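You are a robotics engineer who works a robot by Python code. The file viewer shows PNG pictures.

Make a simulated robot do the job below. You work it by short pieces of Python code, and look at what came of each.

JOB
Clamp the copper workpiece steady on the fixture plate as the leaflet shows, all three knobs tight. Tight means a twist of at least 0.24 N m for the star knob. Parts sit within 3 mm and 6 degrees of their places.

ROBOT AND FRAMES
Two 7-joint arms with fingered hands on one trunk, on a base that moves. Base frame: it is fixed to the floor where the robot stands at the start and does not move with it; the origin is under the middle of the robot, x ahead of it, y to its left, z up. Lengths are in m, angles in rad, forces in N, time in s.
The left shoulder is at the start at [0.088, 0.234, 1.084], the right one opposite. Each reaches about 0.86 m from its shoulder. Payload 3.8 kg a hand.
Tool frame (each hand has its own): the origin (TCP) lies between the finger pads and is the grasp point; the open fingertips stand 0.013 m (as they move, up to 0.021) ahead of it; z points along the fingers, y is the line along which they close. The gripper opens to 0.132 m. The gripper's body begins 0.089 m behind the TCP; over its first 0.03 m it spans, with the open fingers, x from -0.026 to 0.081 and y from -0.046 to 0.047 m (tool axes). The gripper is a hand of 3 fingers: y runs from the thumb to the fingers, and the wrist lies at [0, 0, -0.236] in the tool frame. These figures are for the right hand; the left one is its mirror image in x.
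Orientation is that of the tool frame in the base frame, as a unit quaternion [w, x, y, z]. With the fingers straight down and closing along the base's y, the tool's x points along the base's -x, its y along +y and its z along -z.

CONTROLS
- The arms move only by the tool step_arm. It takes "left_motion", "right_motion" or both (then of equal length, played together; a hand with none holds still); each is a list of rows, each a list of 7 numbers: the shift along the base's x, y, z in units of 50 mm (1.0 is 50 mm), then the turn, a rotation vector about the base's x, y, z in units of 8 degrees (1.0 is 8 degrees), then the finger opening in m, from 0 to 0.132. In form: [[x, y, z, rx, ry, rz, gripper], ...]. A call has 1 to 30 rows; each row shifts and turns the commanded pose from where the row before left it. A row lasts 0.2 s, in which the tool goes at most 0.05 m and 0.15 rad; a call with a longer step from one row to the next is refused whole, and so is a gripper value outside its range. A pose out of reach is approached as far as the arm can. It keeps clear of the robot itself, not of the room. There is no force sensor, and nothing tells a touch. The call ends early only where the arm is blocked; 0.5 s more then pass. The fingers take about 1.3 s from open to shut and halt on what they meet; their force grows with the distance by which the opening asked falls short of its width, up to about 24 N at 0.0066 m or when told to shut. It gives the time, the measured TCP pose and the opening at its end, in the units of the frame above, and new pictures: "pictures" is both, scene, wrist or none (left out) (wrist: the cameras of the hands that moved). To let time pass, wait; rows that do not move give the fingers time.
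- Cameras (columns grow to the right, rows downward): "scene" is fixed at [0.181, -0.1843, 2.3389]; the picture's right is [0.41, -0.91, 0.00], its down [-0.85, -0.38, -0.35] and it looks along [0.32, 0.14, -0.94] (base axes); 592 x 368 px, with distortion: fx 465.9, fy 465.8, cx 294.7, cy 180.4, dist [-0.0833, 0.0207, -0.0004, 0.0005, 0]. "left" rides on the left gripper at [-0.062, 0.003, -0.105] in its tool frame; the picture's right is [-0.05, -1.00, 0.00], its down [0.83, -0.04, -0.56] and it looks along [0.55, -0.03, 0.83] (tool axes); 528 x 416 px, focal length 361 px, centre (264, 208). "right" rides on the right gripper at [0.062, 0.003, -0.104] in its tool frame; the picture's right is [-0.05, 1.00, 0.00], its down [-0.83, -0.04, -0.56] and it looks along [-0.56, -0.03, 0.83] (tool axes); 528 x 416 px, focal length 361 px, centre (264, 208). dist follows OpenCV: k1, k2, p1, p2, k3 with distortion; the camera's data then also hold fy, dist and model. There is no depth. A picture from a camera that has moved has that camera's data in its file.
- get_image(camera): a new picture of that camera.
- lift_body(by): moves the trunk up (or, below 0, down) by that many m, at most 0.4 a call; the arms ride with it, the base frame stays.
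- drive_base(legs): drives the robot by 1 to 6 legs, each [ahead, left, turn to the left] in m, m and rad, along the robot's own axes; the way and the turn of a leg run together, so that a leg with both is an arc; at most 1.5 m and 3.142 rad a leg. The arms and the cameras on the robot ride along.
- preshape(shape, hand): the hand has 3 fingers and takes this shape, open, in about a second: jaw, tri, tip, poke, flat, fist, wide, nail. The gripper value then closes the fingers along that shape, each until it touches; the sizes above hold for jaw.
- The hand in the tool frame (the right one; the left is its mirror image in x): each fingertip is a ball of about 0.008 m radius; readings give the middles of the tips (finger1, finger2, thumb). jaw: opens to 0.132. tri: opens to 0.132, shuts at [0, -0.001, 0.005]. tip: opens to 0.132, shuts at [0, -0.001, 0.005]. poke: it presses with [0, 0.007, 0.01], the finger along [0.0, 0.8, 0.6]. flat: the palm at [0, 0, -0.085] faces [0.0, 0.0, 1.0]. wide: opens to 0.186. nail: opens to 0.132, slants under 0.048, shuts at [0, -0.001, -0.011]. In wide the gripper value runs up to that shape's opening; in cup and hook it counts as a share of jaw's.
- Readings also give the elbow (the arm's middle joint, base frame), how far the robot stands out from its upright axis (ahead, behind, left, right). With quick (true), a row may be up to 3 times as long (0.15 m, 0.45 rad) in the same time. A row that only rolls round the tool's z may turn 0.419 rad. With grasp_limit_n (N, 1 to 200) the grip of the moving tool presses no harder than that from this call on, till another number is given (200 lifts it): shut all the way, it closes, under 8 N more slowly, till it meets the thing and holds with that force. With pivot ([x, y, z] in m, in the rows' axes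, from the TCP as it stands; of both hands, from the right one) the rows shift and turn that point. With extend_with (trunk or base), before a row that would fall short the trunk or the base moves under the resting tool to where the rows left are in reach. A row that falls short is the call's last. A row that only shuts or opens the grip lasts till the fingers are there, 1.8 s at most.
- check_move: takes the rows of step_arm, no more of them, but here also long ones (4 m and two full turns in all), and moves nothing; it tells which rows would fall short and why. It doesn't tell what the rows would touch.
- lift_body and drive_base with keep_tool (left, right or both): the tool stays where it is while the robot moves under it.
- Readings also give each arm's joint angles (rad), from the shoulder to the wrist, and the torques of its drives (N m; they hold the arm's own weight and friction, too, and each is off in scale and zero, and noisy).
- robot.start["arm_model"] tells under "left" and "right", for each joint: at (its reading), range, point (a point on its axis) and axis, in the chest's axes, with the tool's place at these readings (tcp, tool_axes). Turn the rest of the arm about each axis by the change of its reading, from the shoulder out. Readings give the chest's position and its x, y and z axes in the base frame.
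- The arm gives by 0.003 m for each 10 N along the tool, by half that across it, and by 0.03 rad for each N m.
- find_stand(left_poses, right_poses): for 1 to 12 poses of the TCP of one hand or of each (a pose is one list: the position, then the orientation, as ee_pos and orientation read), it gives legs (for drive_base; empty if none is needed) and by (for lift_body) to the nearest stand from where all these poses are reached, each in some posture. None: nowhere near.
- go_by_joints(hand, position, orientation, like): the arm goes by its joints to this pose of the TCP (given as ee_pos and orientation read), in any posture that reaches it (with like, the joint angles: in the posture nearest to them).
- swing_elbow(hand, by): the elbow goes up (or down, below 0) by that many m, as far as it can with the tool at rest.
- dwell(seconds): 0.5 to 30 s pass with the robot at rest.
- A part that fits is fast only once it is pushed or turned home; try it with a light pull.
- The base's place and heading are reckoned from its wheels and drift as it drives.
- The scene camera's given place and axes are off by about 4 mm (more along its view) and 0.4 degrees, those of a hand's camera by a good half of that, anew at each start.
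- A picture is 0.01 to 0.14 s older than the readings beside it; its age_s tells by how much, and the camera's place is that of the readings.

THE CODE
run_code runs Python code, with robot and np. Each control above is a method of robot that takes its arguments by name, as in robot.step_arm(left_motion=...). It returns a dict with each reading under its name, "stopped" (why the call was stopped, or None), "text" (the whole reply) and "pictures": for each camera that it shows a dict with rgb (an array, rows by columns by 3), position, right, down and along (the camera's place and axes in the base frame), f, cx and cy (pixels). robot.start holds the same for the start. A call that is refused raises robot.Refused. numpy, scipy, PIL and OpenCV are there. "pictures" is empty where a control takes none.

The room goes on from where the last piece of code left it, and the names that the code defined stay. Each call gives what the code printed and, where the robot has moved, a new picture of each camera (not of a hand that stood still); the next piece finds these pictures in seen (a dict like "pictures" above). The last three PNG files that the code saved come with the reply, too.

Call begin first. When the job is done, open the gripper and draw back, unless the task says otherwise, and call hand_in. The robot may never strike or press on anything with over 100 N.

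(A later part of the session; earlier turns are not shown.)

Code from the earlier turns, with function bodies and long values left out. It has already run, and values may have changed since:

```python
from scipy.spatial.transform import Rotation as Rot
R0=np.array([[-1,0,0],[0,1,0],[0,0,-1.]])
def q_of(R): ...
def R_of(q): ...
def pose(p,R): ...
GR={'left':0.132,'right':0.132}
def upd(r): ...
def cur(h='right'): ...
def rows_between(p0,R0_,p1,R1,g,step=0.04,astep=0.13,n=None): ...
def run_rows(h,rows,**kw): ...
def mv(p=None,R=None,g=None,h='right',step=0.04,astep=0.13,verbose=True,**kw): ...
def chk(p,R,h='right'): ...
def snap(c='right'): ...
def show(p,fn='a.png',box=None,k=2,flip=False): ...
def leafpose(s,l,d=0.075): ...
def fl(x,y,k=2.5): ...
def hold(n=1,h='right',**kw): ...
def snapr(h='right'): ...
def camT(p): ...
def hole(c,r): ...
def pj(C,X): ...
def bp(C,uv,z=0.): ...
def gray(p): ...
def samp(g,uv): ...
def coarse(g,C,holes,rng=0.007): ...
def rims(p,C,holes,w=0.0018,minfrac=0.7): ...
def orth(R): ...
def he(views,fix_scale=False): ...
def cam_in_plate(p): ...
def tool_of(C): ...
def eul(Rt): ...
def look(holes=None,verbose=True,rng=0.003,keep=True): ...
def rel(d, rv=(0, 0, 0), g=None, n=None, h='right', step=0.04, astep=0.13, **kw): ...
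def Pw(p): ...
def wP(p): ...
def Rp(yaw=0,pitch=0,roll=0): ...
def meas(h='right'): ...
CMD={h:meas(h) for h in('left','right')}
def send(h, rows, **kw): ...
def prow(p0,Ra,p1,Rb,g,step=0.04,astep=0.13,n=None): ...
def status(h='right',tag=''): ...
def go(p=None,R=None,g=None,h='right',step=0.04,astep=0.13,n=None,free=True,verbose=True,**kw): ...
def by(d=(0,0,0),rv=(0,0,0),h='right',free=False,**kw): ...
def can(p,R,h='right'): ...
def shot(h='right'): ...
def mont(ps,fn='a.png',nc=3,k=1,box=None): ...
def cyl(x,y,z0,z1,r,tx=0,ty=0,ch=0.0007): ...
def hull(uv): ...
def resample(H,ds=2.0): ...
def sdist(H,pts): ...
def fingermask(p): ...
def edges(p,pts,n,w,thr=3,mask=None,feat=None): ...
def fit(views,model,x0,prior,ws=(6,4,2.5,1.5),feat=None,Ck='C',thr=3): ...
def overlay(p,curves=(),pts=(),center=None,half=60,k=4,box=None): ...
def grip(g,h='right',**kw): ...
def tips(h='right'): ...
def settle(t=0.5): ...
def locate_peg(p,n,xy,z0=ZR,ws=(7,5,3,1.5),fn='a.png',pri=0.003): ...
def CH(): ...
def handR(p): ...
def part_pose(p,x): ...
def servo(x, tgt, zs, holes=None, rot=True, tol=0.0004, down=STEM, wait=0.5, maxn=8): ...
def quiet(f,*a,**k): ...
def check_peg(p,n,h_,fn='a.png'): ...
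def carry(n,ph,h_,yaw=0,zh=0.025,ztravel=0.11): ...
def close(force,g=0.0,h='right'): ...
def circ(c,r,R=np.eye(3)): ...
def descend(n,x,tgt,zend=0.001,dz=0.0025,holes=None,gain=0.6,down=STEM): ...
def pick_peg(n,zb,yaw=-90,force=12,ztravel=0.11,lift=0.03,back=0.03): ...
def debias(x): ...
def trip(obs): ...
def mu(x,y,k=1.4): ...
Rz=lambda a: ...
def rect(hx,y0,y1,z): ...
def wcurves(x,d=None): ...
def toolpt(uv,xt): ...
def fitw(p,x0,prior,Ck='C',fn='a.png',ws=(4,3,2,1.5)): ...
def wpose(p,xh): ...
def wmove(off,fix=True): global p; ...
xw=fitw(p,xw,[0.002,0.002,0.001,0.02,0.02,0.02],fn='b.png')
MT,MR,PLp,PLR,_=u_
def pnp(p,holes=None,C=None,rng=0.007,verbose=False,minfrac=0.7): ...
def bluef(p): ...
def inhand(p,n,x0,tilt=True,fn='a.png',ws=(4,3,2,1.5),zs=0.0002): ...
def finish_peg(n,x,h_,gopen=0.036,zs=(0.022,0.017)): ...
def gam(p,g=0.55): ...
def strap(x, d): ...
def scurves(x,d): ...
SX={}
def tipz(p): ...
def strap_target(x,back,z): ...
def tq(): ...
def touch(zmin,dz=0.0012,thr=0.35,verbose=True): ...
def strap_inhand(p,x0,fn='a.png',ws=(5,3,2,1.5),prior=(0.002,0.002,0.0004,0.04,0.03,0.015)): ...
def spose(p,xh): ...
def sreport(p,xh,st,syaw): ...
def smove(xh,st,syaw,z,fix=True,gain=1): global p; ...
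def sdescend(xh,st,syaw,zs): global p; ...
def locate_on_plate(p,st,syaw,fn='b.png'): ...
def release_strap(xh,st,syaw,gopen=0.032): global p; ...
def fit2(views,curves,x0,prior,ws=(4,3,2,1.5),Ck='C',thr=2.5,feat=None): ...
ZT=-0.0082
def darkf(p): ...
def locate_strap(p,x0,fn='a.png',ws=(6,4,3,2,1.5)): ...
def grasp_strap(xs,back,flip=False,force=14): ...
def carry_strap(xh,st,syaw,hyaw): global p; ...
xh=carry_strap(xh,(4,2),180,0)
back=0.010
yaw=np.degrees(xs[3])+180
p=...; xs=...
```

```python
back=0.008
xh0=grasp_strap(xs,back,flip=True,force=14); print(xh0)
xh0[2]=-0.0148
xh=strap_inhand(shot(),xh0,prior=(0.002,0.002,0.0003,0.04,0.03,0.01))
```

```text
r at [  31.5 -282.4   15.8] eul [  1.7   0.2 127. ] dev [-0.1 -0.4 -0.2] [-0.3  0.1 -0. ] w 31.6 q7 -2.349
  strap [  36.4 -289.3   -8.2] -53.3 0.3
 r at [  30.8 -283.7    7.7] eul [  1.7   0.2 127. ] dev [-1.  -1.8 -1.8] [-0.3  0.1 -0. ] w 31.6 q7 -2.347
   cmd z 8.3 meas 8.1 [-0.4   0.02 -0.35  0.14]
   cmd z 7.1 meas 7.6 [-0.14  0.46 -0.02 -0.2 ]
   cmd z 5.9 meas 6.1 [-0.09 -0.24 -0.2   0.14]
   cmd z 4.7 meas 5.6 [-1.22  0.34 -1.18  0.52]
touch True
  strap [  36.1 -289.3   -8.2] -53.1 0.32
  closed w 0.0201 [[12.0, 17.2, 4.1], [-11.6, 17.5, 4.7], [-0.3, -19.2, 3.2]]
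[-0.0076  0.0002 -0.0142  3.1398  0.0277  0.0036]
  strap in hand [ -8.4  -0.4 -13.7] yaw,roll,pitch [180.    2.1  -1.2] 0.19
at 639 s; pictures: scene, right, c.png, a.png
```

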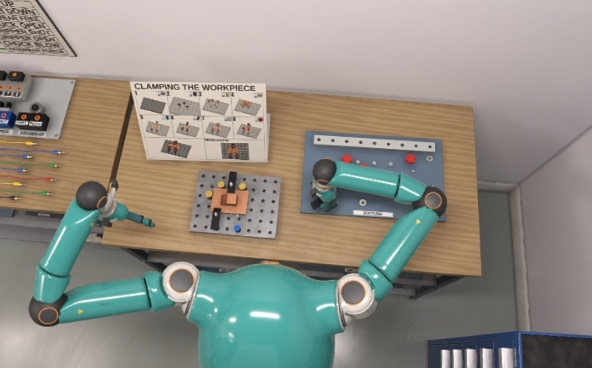

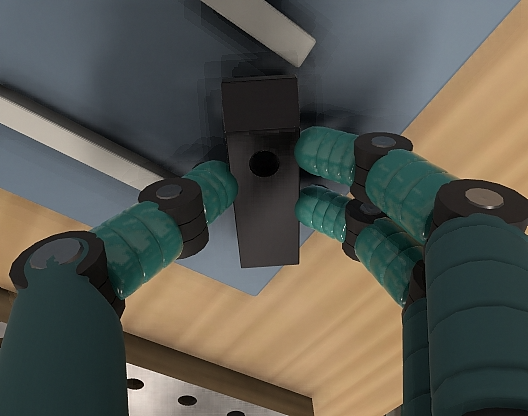

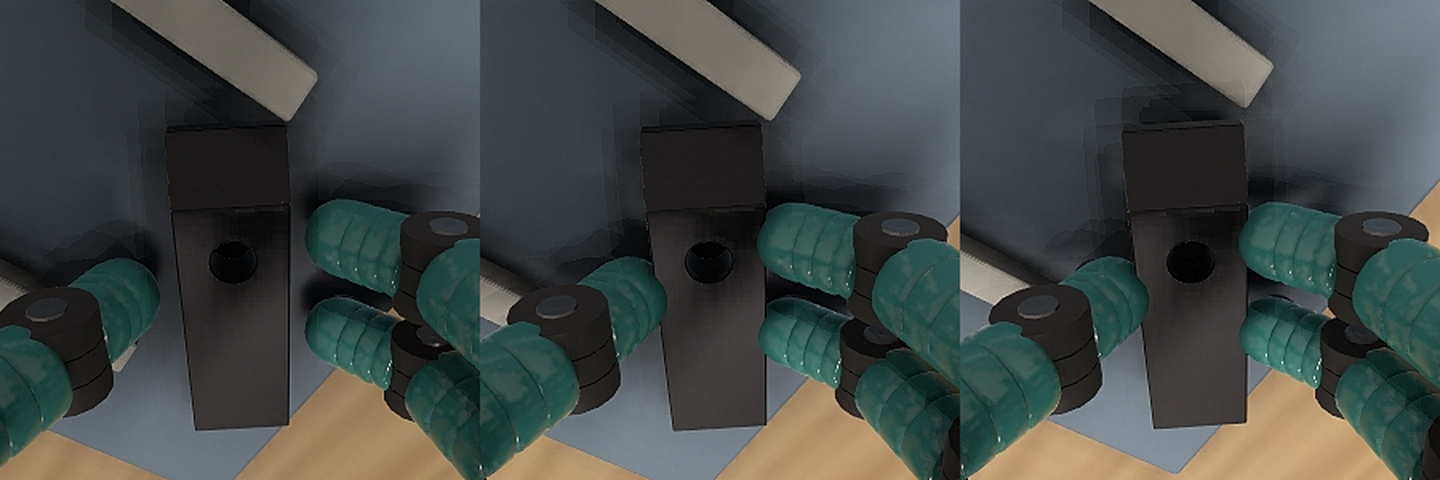

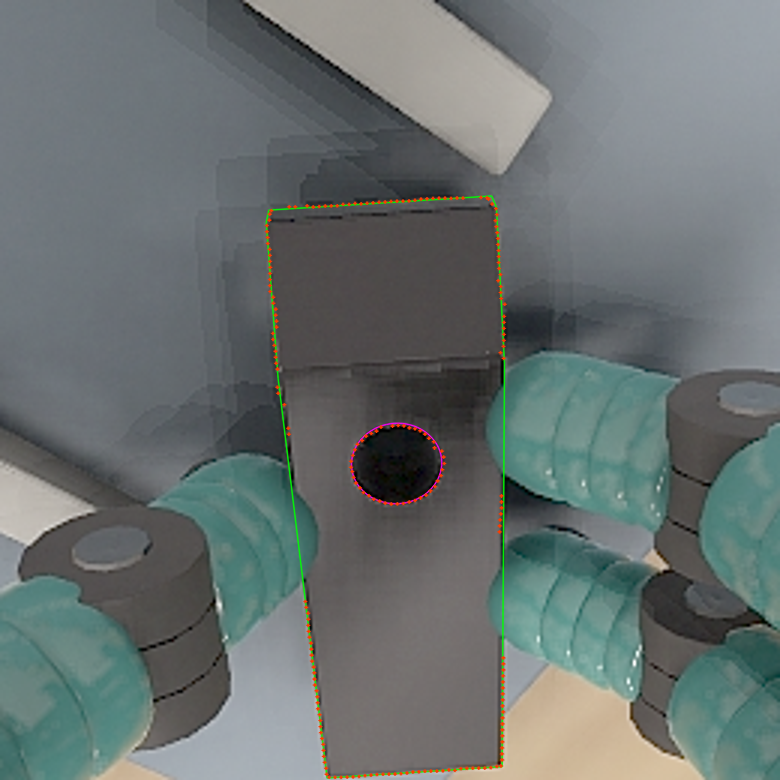

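```python
xh[2]=-0.0143; xh[5]=np.radians(-0.6); xh[0]=-0.0081
c=CMD['right'][0]; go([c[0],c[1],0.10],step=0.015)
if can(hole(5,5)+[-0.008,0,0.09],Rp(179.9)):
    xh=carry_strap(xh,(5,5),0,179.9)
    smove(xh,(5,5),0,0.056); smove(xh,(5,5),0,0.052,False)
    show(gam(p),'b.png',box=(164,50,364,250),k=4)
```

```text
r at [  29.6 -284.4   99.3] eul [  1.7  -0.1 127.1] dev [-2.1 -2.5 -0.7] [-0.1  0.2  0.1] w 19.5 q7 -2.382
every row is in reach
 r at [-61.9 -18.   77.6] eul [  0.8  -0.  179.9] dev [-1.3 -0.3 -1.7] [0.2 0.  0. ] w 18.8 q7 -2.801
  tool(plate) mm [-60.52 -18.07  78.13] eul [  0.78  -0.01 179.88] 6 0.04
  strap in hand [ -7.5  -0.6 -14.3] yaw,roll,pitch [179.8   1.6  -0.7] 0.2
  hole-stud [-0.55 -0.14 63.81] rot [ 0.8 -0.7 -0.3] holes 6 lag 0.8 tq [ 8.09 -0.93]
  hole-stud [ 0.86 -0.31 56.64] rot [ 0.  -0.2  0.2] holes 5 lag 0.2 tq [ 8.28 -0.87]
  hole-stud [-0.49  1.19 51.11] rot [ 0.  -0.1  0.2] holes 5 lag 1.1 tq [ 8.6  -0.93]
at 648 s; pictures: scene, right, a.png, b.png
```

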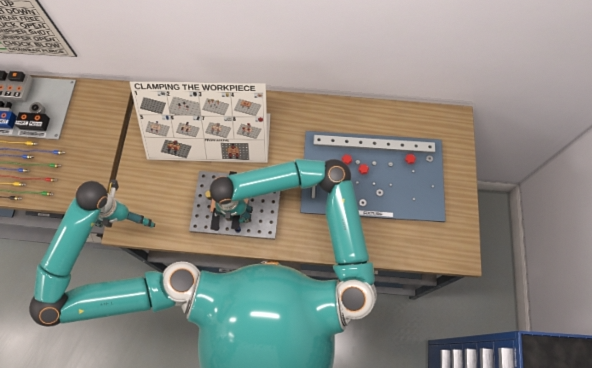

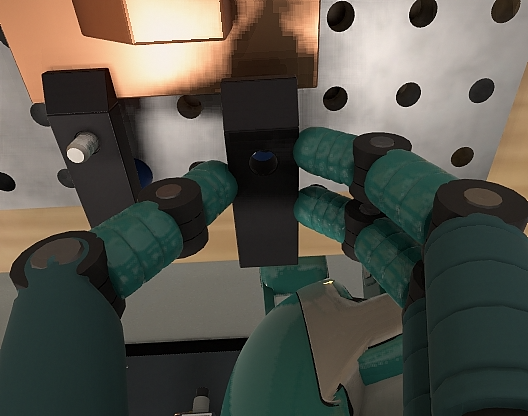

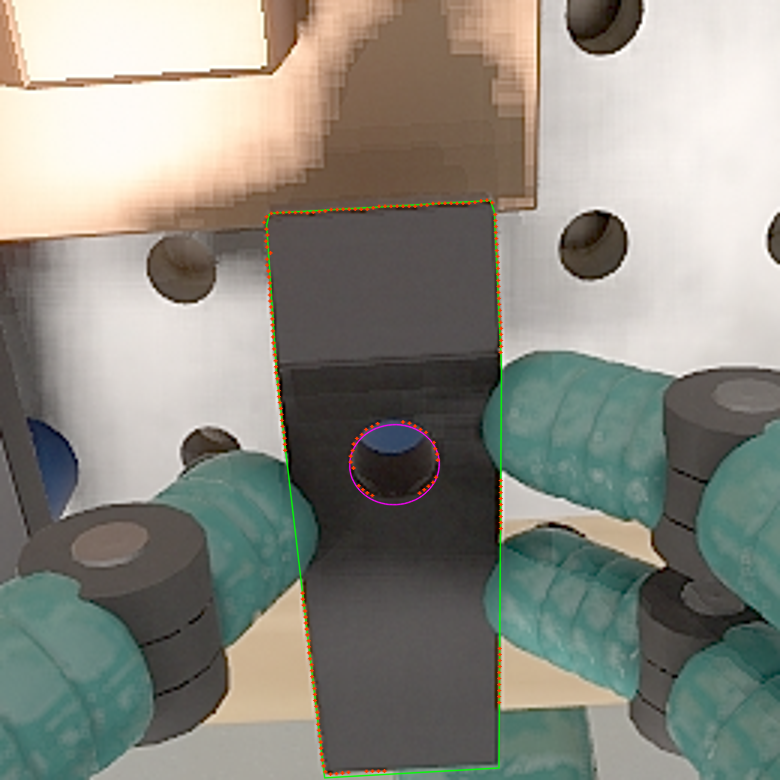

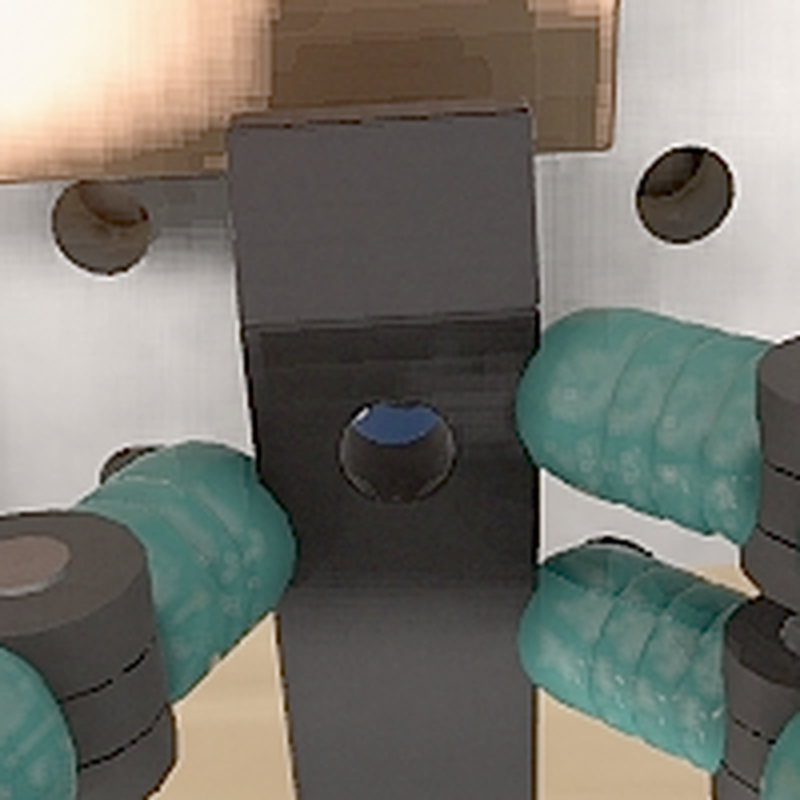

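```python
xh[0]=-0.0079
smove(xh,(5,5),0,0.0505,False,gain=0.8)
ok=sdescend(xh,(5,5),0,[48,45.5,43,39,35,31,28.5,26.5])
```

```text
hole-stud [ 0.02  0.11 50.69] rot [ 0.1 -0.2  0.2] holes 5 lag 0.9 tq [ 8.23 -0.91]
  hole-stud [ 1.04  0.27 48.03] rot [ 0.  -0.2  0.2] holes 6 lag 0.9 tq [ 8.29 -1.05]
      shift [-0.8 -0.1  0.2] [0.  0.4 0.8]
  hole-stud [ 0.17 -0.79 45.6 ] rot [ 0.  -0.2  0.2] holes 5 lag 0.8 tq [ 8.26 -1.03]
      shift [-0.9 -0.2  0.3] [ 0.5 -1.4  0.3]
  hole-stud [ 0.18  0.71 43.3 ] rot [ 0.  -0.2  0.1] holes 5 lag 0.5 tq [ 8.4  -1.02]
      shift [-1.   0.   0.5] [ 0.3 -1.6 -0.2]
  hole-stud [ 0.06  0.56 38.61] rot [ 0.  -0.2  0.2] holes 5 lag 0.9 tq [ 8.47 -0.9 ]
      shift [-0.2 -0.1  0.3] [ 0.3 -1.1 -1. ]
  hole-stud [ 0.15 -0.47 35.12] rot [ 0.  -0.2  0.2] holes 6 lag 0.8 tq [ 8.33 -0.96]
      shift [-0.3 -0.2  0.6] [ 0.3 -1.2 -1.4]
  hole-stud [-0.62  0.4  31.  ] rot [-0.  -0.2  0.2] holes 4 lag 0.8 tq [ 8.51 -0.89]
      shift [-0.7 -0.1  0.5] [ 0.3 -1.5 -0.7]
  hole-stud [-0.36 -0.57 29.13] rot [ 0.  -0.2  0.2] holes 5 lag 0.1 tq [ 8.26 -0.64]
      shift [ 0.2 -0.1  0.6] [ 0.2 -1.3 -2.3]
  hole-stud [ 0.44  0.52 26.61] rot [ 0.  -0.2  0.2] holes 3 lag 0.0 tq [ 8.35 -0.73]
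      shift [ 0.1 -0.1  0.7] [ 0.2 -1.2 -2.2]
at 657 s; pictures: scene, right, a.png
```

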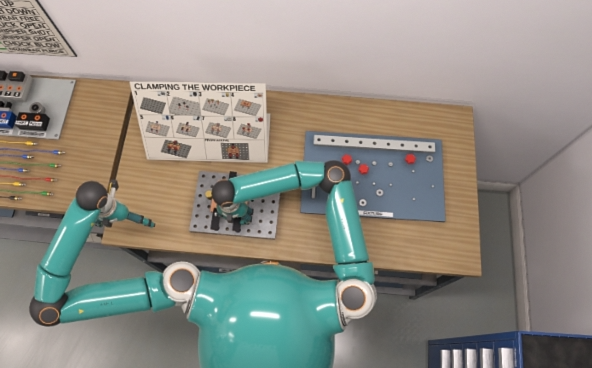

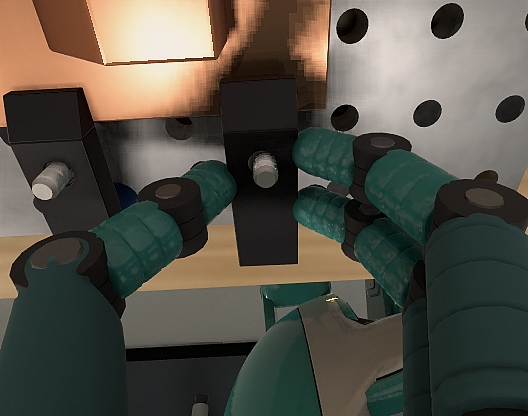

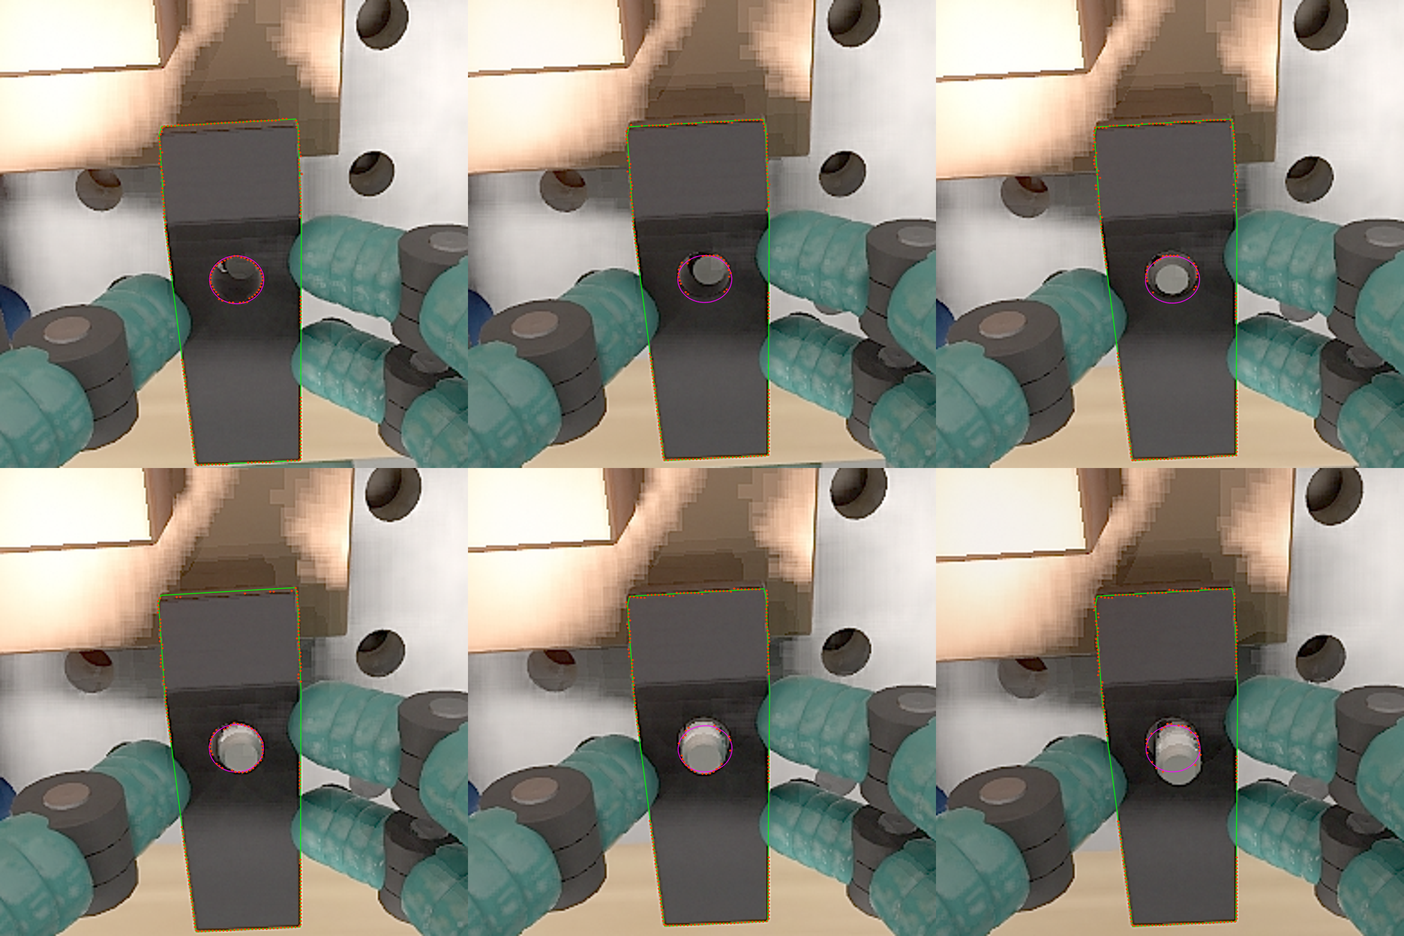

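```python
release_strap(xh,(5,5),0,gopen=0.031)
go([-0.04,0.0,0.12],Rp(90),g=0.132,verbose=False); go([-0.03,0.018,0.12],Rp(0,-12)); settle(1)
p=look(); show(p,'a.png',k=2.5,flip=True)
for st,sy in [((3,5),0),((5,5),0),((4,2),180)]: locate_on_plate(p,st,sy,fn=None)
xw=fitw(p,xw,[0.002,0.002,0.001,0.02,0.02,0.02],fn=None)
```

```text
hole-stud [ 0.48  0.46 24.29] rot [ 0.1 -0.2  0.2] holes 3 lag 0.0 tq [ 8.27 -0.59]
  tool(plate) mm [-61.7  -17.09 101.2 ] eul [   1.61   -0.55 -179.64] 10 0.04
  strap on (5, 5) [ 1.  -0.  24.3] yaw 0.3 0.14
 r at [-29.9  17.2 118.7] eul [ 0.1 12.3  0.1] dev [ 0.1 -0.8 -1.3] [0.1 0.3 0. ] w 131.5 q7 -0.096
  tool(plate) mm [-29.4   17.58 118.99] eul [-0.04 12.24 -0.04] 32 0.06
  strap on (3, 5) [-0.3  0.5 24.5] yaw -0.0 0.14
  strap on (5, 5) [ 0.9  0.1 24.5] yaw 0.2 0.13
  strap on (4, 2) [-0.7 -0.1 24.4] yaw 180.3 0.2
  wp [ 0.3 18.1 24.4] [-0.4 -0.5 -0. ] 0.25
at 670 s; pictures: scene, right, b.png, a.png
```

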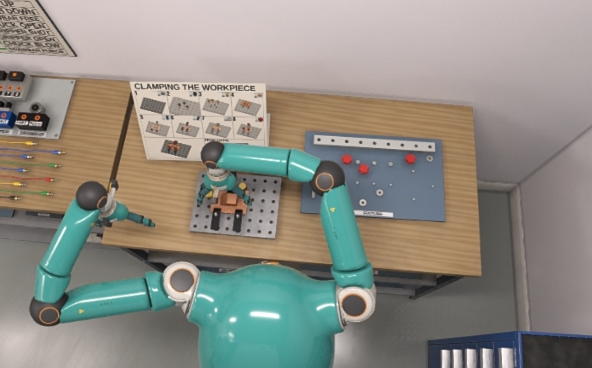

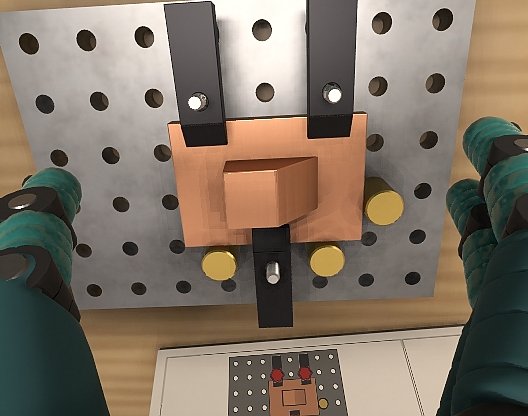

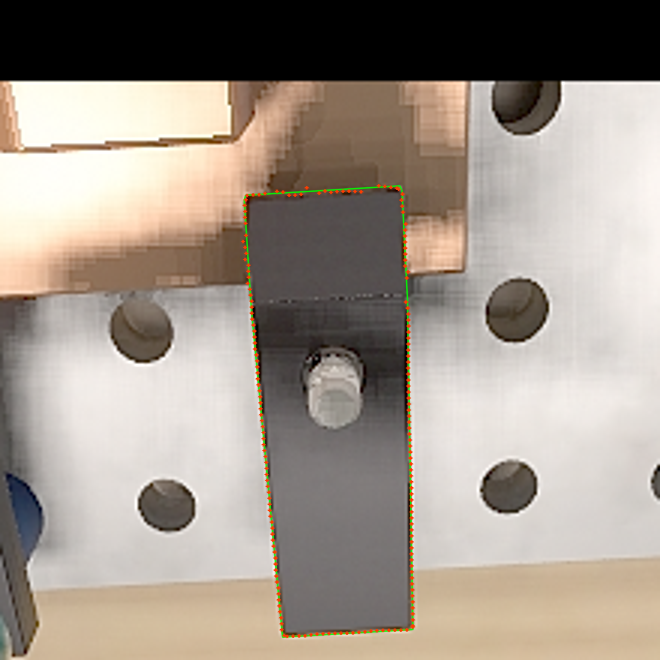

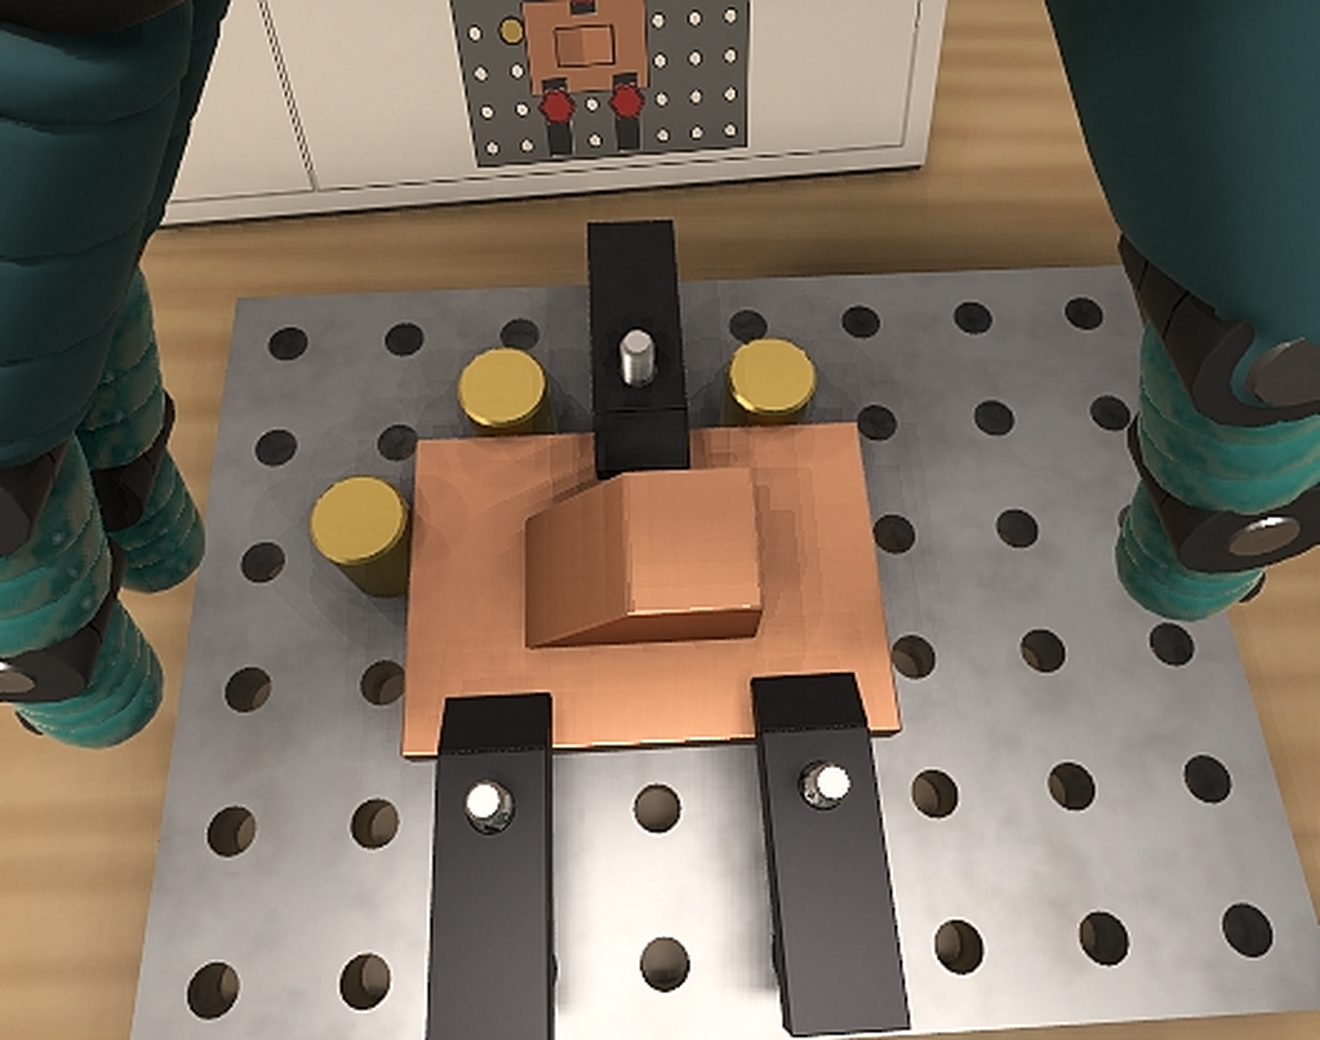

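```python
go([0.0,-0.3,0.11],Rp(0),verbose=False)
UV=[]
for t,o in [([0.03,-0.44,0.05],(0,0,0)),([0.05,-0.42,0.05],(-90,0,0)),([0.0,-0.42,0.04],(0,25,0))]:
    go(t,Rp(*o),verbose=False); settle(0.8); UV.append(shot())
go([0.041,-0.4175,0.05],Rp(0),verbose=False)
upd(robot.preshape(shape='nail',hand='right')); GR['right']=0.132
grip(0.035); hold(3); status(); print(tips()); UV.append(shot())
mont(UV,nc=2,k=1.4)
```

```text
r at [  51.3 -417.5   55. ] eul [ -4.6   3.4 -18.4] dev [8.3 0.  4. ] [ -3.2   3.2 -14.6] w 36.0 q7 -0.157
[[12.1, 25.0, -11.6], [-11.7, 26.4, -11.0], [0.1, -27.0, -11.2]]
at 689 s; pictures: scene, right, a.png
```

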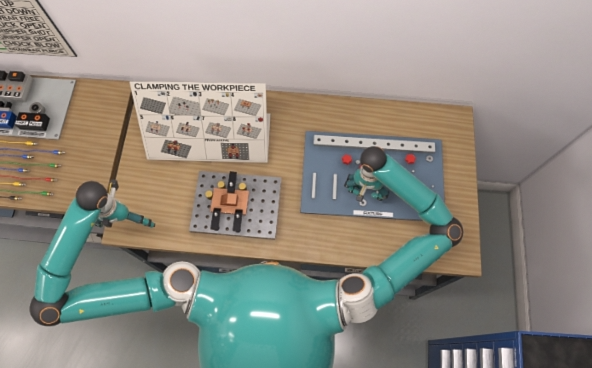

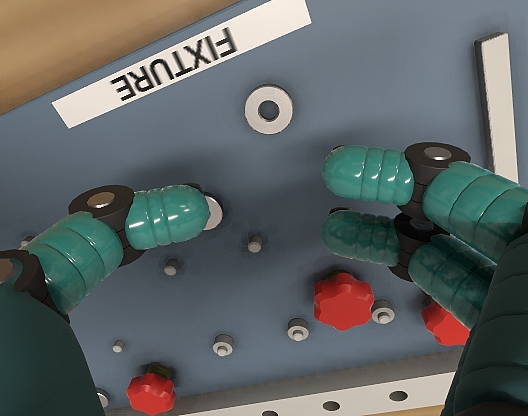

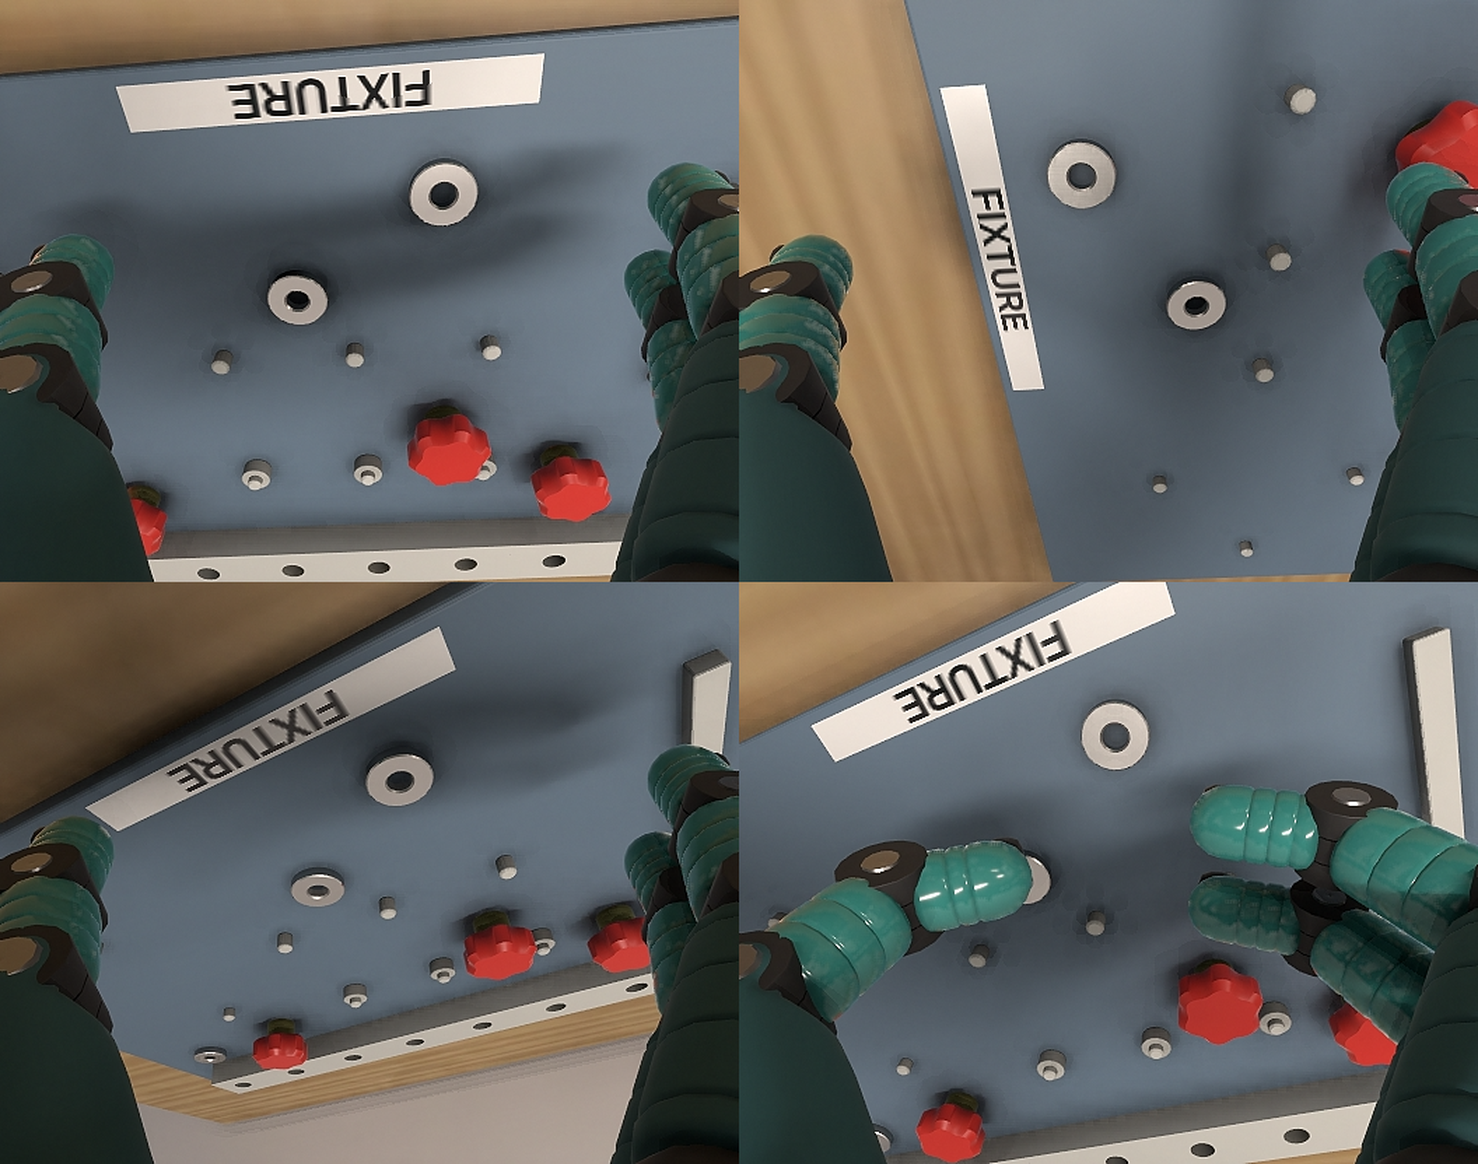

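```python
def send(h,rows,**kw):
    r=run_rows(h,rows,**kw)
    if r['stopped']: CMD[h]=meas(h); raise RuntimeError('stopped: '+str(r['stopped']))
    p_,R=CMD[h]
    for w in rows:
        p_=p_+PLR.T@np.array(w[:3])*0.05; R=Rot.from_rotvec(PLR.T@np.array(w[3:6])*np.radians(8)).as_matrix()@R
    CMD[h]=(p_,R); m=meas(h)
    if np.linalg.norm(m[0]-p_)>0.008 or Rot.from_matrix(m[1]@R.T).magnitude()>np.radians(3):
        status(h,'FAR OFF'); print({k:v for k,v in r.items() if not k.startswith(('left_','right_')) and k not in('text','pictures')}); CMD[h]=m; raise RuntimeError('pose not reached')
    return r
CMD['right']=meas()
go([0.041,-0.4175,0.05],Rp(0)); settle(); status()
def wash(x):  # x,y,ztop,ro,ri,thickness
    c=np.array(x[:3]); return [(np.vstack([circ(c,x[3]),circ(c-[0,0,x[5]],x[3])]),lambda q,n:n[:,1]>-0.0),(circ(c,x[3]),lambda q,n:n[:,1]<0),(circ(c,x[4]),None)]
ims=[]
for c0 in ([0.0412,-0.4174,-0.005],[0.0819,-0.4725,-0.005]):
    x,E,m=fit2(UV[:3],wash,c0+[0.012,0.005,0.003],[0.002,0.002,0.002,0.001,0.001,0.001],ws=(3,2,1.5)); print(np.round(x*1000,2),m)
    for v in UV[:3]:
        cs=[hull(pj(v['C'],X)) for X,_ in wash(x)]; ims.append(overlay(v,[],[],cs[0].mean(0),half=35,k=7))
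mont(ims,nc=3)
```

```text
r at [  40.9 -415.3   50.3] eul [-0.  -0.2  0.4] dev [-0.1  2.2  0.3] [-0.  -0.2  0.4] w 36.0 q7 -0.499
 r at [  41.  -415.4   49.8] eul [ 0.1 -0.1  0.2] dev [ 0.1  1.7 -0.3] [ 0.1 -0.1  0.1] w 36.0 q7 -0.497
[  41.07 -417.19   -3.79   11.28    4.96    2.94] 0.35455359828325955
[  81.73 -472.43   -4.14   11.43    4.62    2.99] 0.32079208676152443
at 690 s; pictures: scene, right, a.png
```

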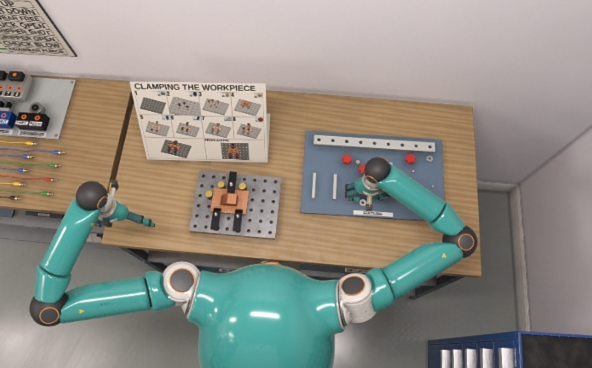

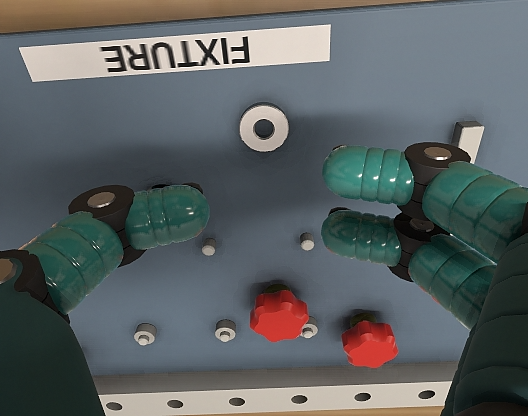

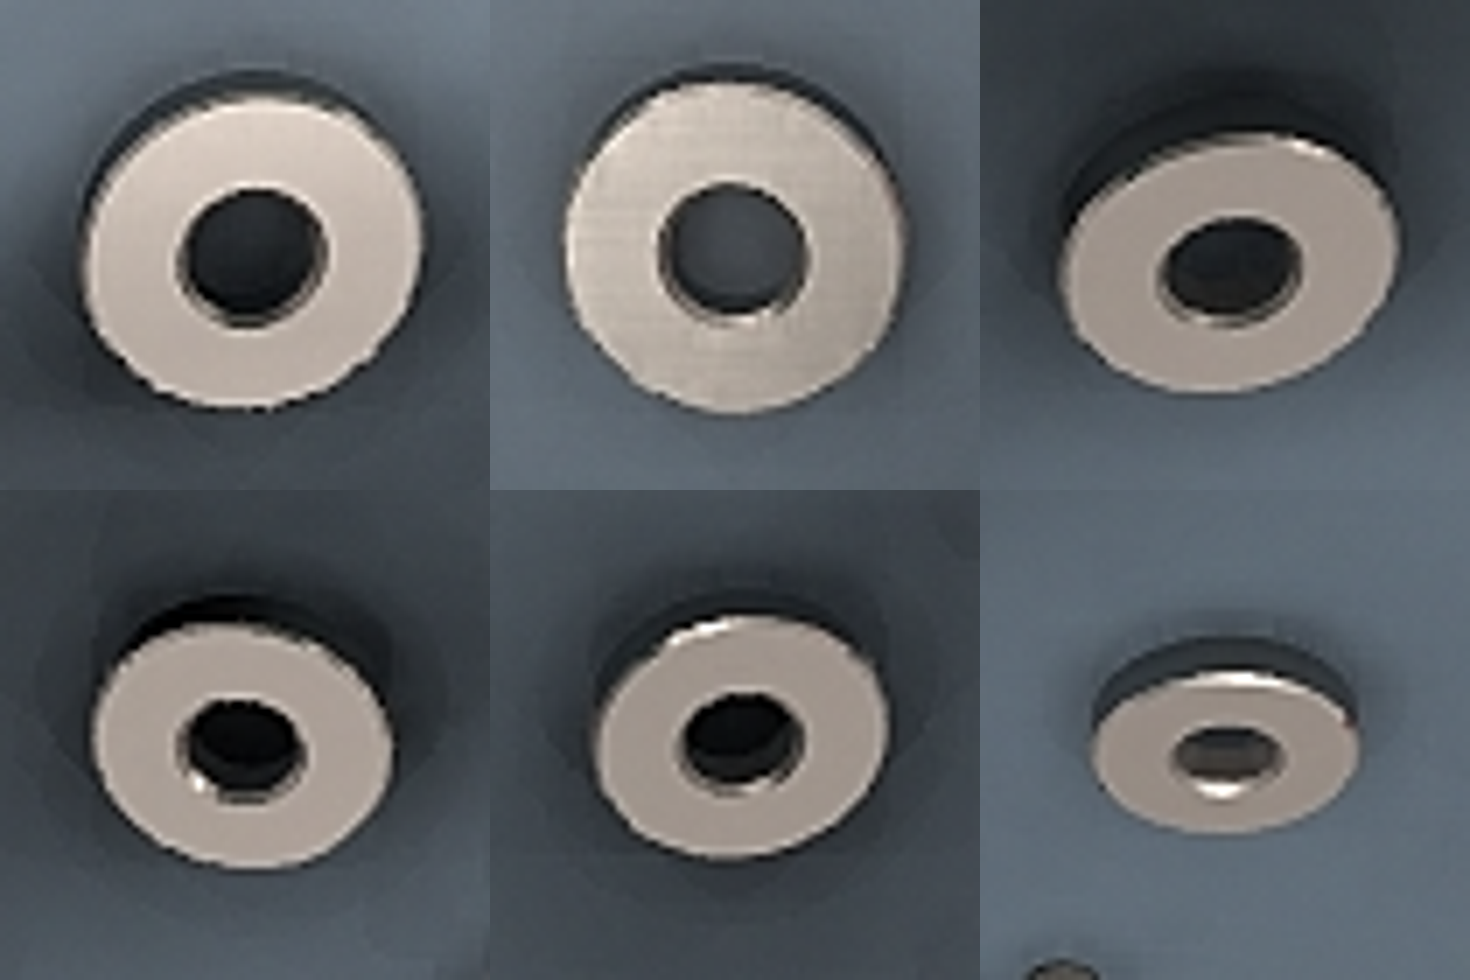

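```python
def brightf(p): return 60*np.log(p['rgb'].astype(float)[...,0]+25)
def washc(x,R=np.eye(3)):
    return [(circ(np.array(x[:3]),0.0114,R),None),(circ(np.array(x[:3]),0.0050,R),lambda q,n:n[:,1]<0.3)]
def locate_washer(p,xy,z=ZT+0.004,fn='a.png',ws=(8,5,3,1.5)):
    cv_=lambda x:washc([x[0],x[1],z])[:1]
    x,E,m=fit2([p],cv_,xy[:2],[0.003,0.003],ws=ws,feat=brightf,thr=6)
    cs=[hull(pj(p['C'],X)) for X,_ in washc([x[0],x[1],z])]; p['ov']=overlay(p,cs,E[0],cs[0].mean(0),half=90,k=4)
    if fn: show(p['ov'],fn,k=1)
    rl=handR(p).T@(np.r_[x,z]-p['T'][0])
    print('  washer',np.round(x*1000,1),round(m,2),len(E[0][0]),'in hand',np.round(rl*1000,1)); return x,rl
wxy=np.array([0.0411,-0.4172]); YO=0.0008
go(np.r_[wxy-[0,YO],0.012],Rp(0),step=0.015); settle(); p=shot(); wxy,rl=locate_washer(p,wxy,fn=None)
by(handR(p)@(rl-[0,YO,-0.003]),step=0.006); settle(); p=shot(); wxy,rl=locate_washer(p,wxy)
```

```text
r at [  39.5 -419.4   11.8] eul [ 0.1 -0.1  0.2] dev [-1.6 -1.4 -0.2] [ 0.1 -0.1  0.2] w 36.0 q7 -0.51
  washer [  40.7 -417. ] 0.22 86 in hand [  0.6   2.3 -15.7]
 r at [  42.6 -418.6   -2.2] eul [ 0.1 -0.1  0.2] dev [ 1.1 -1.8 -1.5] [ 0.1 -0.1  0.1] w 36.0 q7 -0.511
  washer [  41.1 -417.7] 0.2 92 in hand [-1.4  1.4 -2.1]
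at 693 s; pictures: scene, right, a.png
```

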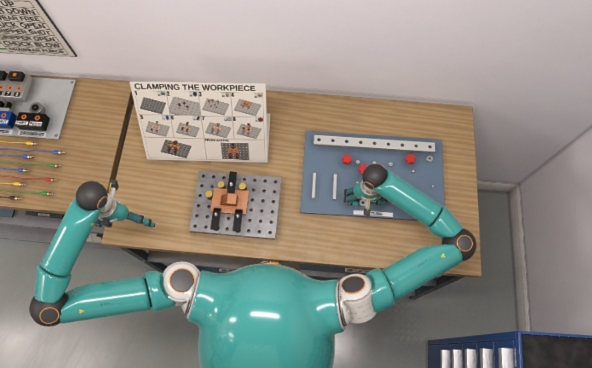

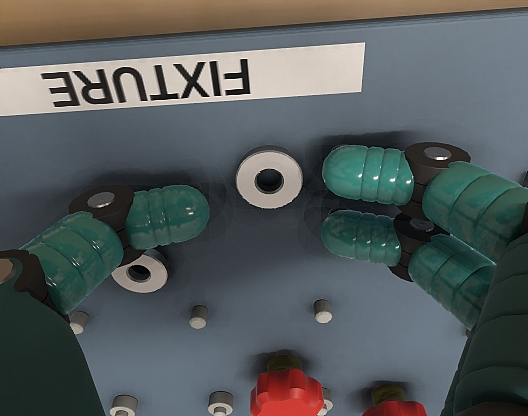

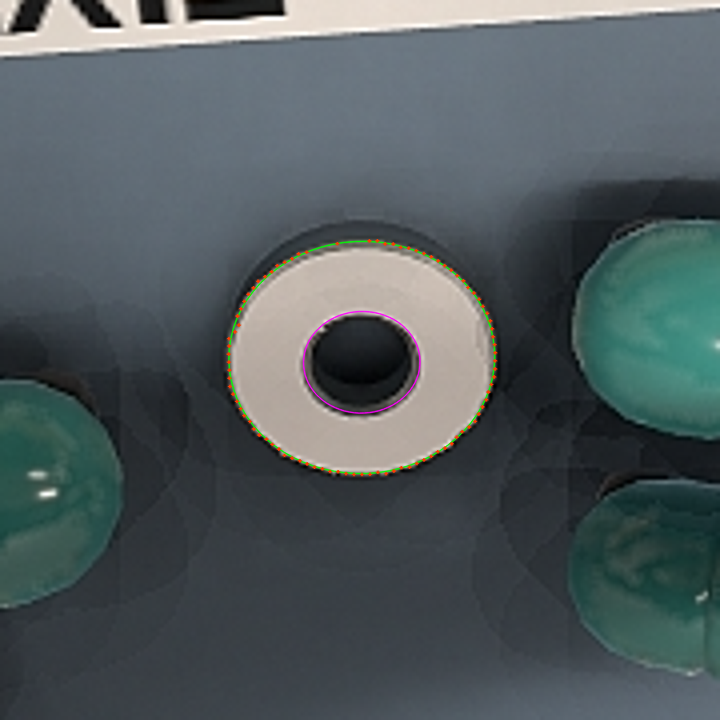

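```python
d=handR(p)@(rl-[0,YO,0]); by([d[0]*0.8,d[1]*0.8,-0.002]); settle()
hit=touch(CMD['right'][0][2]-0.012,thr=0.45); print(hit,tips())
p0=shot(); wxy,rl=locate_washer(p0,wxy,ws=(4,3,1.5))
```

```text
r at [  42.4 -418.2   -4. ] eul [ 0.1 -0.1  0.2] dev [ 2.  -1.9 -1.3] [ 0.1 -0.1  0.1] w 36.0 q7 -0.506
   cmd z -3.9 meas -4.0 [-0.37  0.87 -0.03 -0.2 ]
   cmd z -5.1 meas -4.4 [ 0.06 -0.32  0.06  0.01]
   cmd z -6.3 meas -7.9 [-0.5   0.03 -0.04  0.25]
   cmd z -7.5 meas -8.4 [-0.14 -0.02 -0.01  0.11]
   cmd z -8.7 meas -9.0 [-0.09 -0.02 -0.1   0.1 ]
   cmd z -9.9 meas -9.1 [-0.01  0.24 -0.02  0.13]
   cmd z -11.1 meas -11.9 [-0.76 -0.33 -0.96  0.21]
True [[12.1, 25.0, -11.6], [-11.7, 26.4, -11.0], [0.1, -27.0, -11.2]]
  washer [  42.  -417.8] 0.46 101 in hand [ 0.9 -0.5  7.5]
at 701 s; pictures: scene, right, a.png
```

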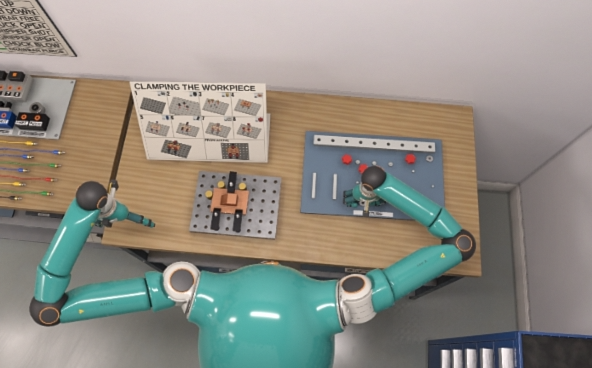

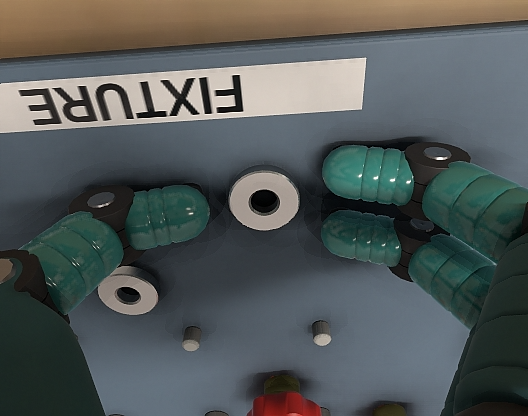

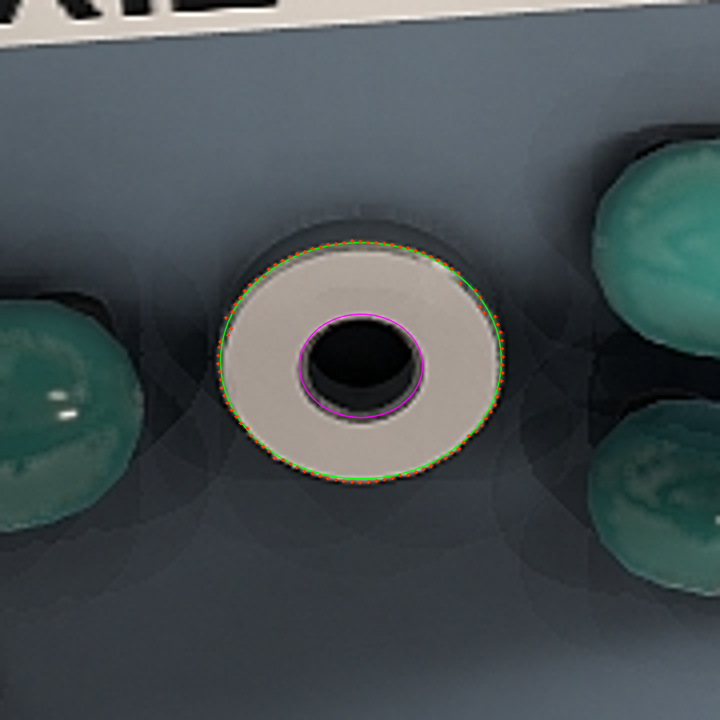

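```python
close(5); p1=shot(); status()
by([0,0,0.008],step=0.008); settle(); p2=shot()
by([0,0,0.008],step=0.008); settle(); p3=shot(); print(tips())
mont([p0,p1,p2,p3],nc=2,k=3.5,box=(165,120,365,280))
```

```text
closed w 0.0128 [[12.5, 13.0, -11.1], [-11.7, 13.2, -11.0], [-0.3, -17.5, -12.2]]
 r at [  41.1 -417.6  -11.9] eul [ 0.2 -0.2  0.2] dev [ 0.8 -1.3 -0.8] [ 0.2 -0.1  0.1] w 12.8 q7 -0.503
 r at [  39.9 -418.1   -5.2] eul [ 0.2 -0.2  0.2] dev [-0.5 -1.8 -2.1] [ 0.2 -0.1  0.1] w 12.0 q7 -0.504
 r at [  41.5 -417.6    2.3] eul [ 0.2 -0.2  0.2] dev [ 1.1 -1.3 -2.6] [ 0.2 -0.1  0.1] w 12.0 q7 -0.503
[[12.8, 11.6, -11.2], [-11.7, 13.2, -11.0], [-0.3, -17.5, -12.2]]
at 706 s; pictures: scene, right, a.png
```

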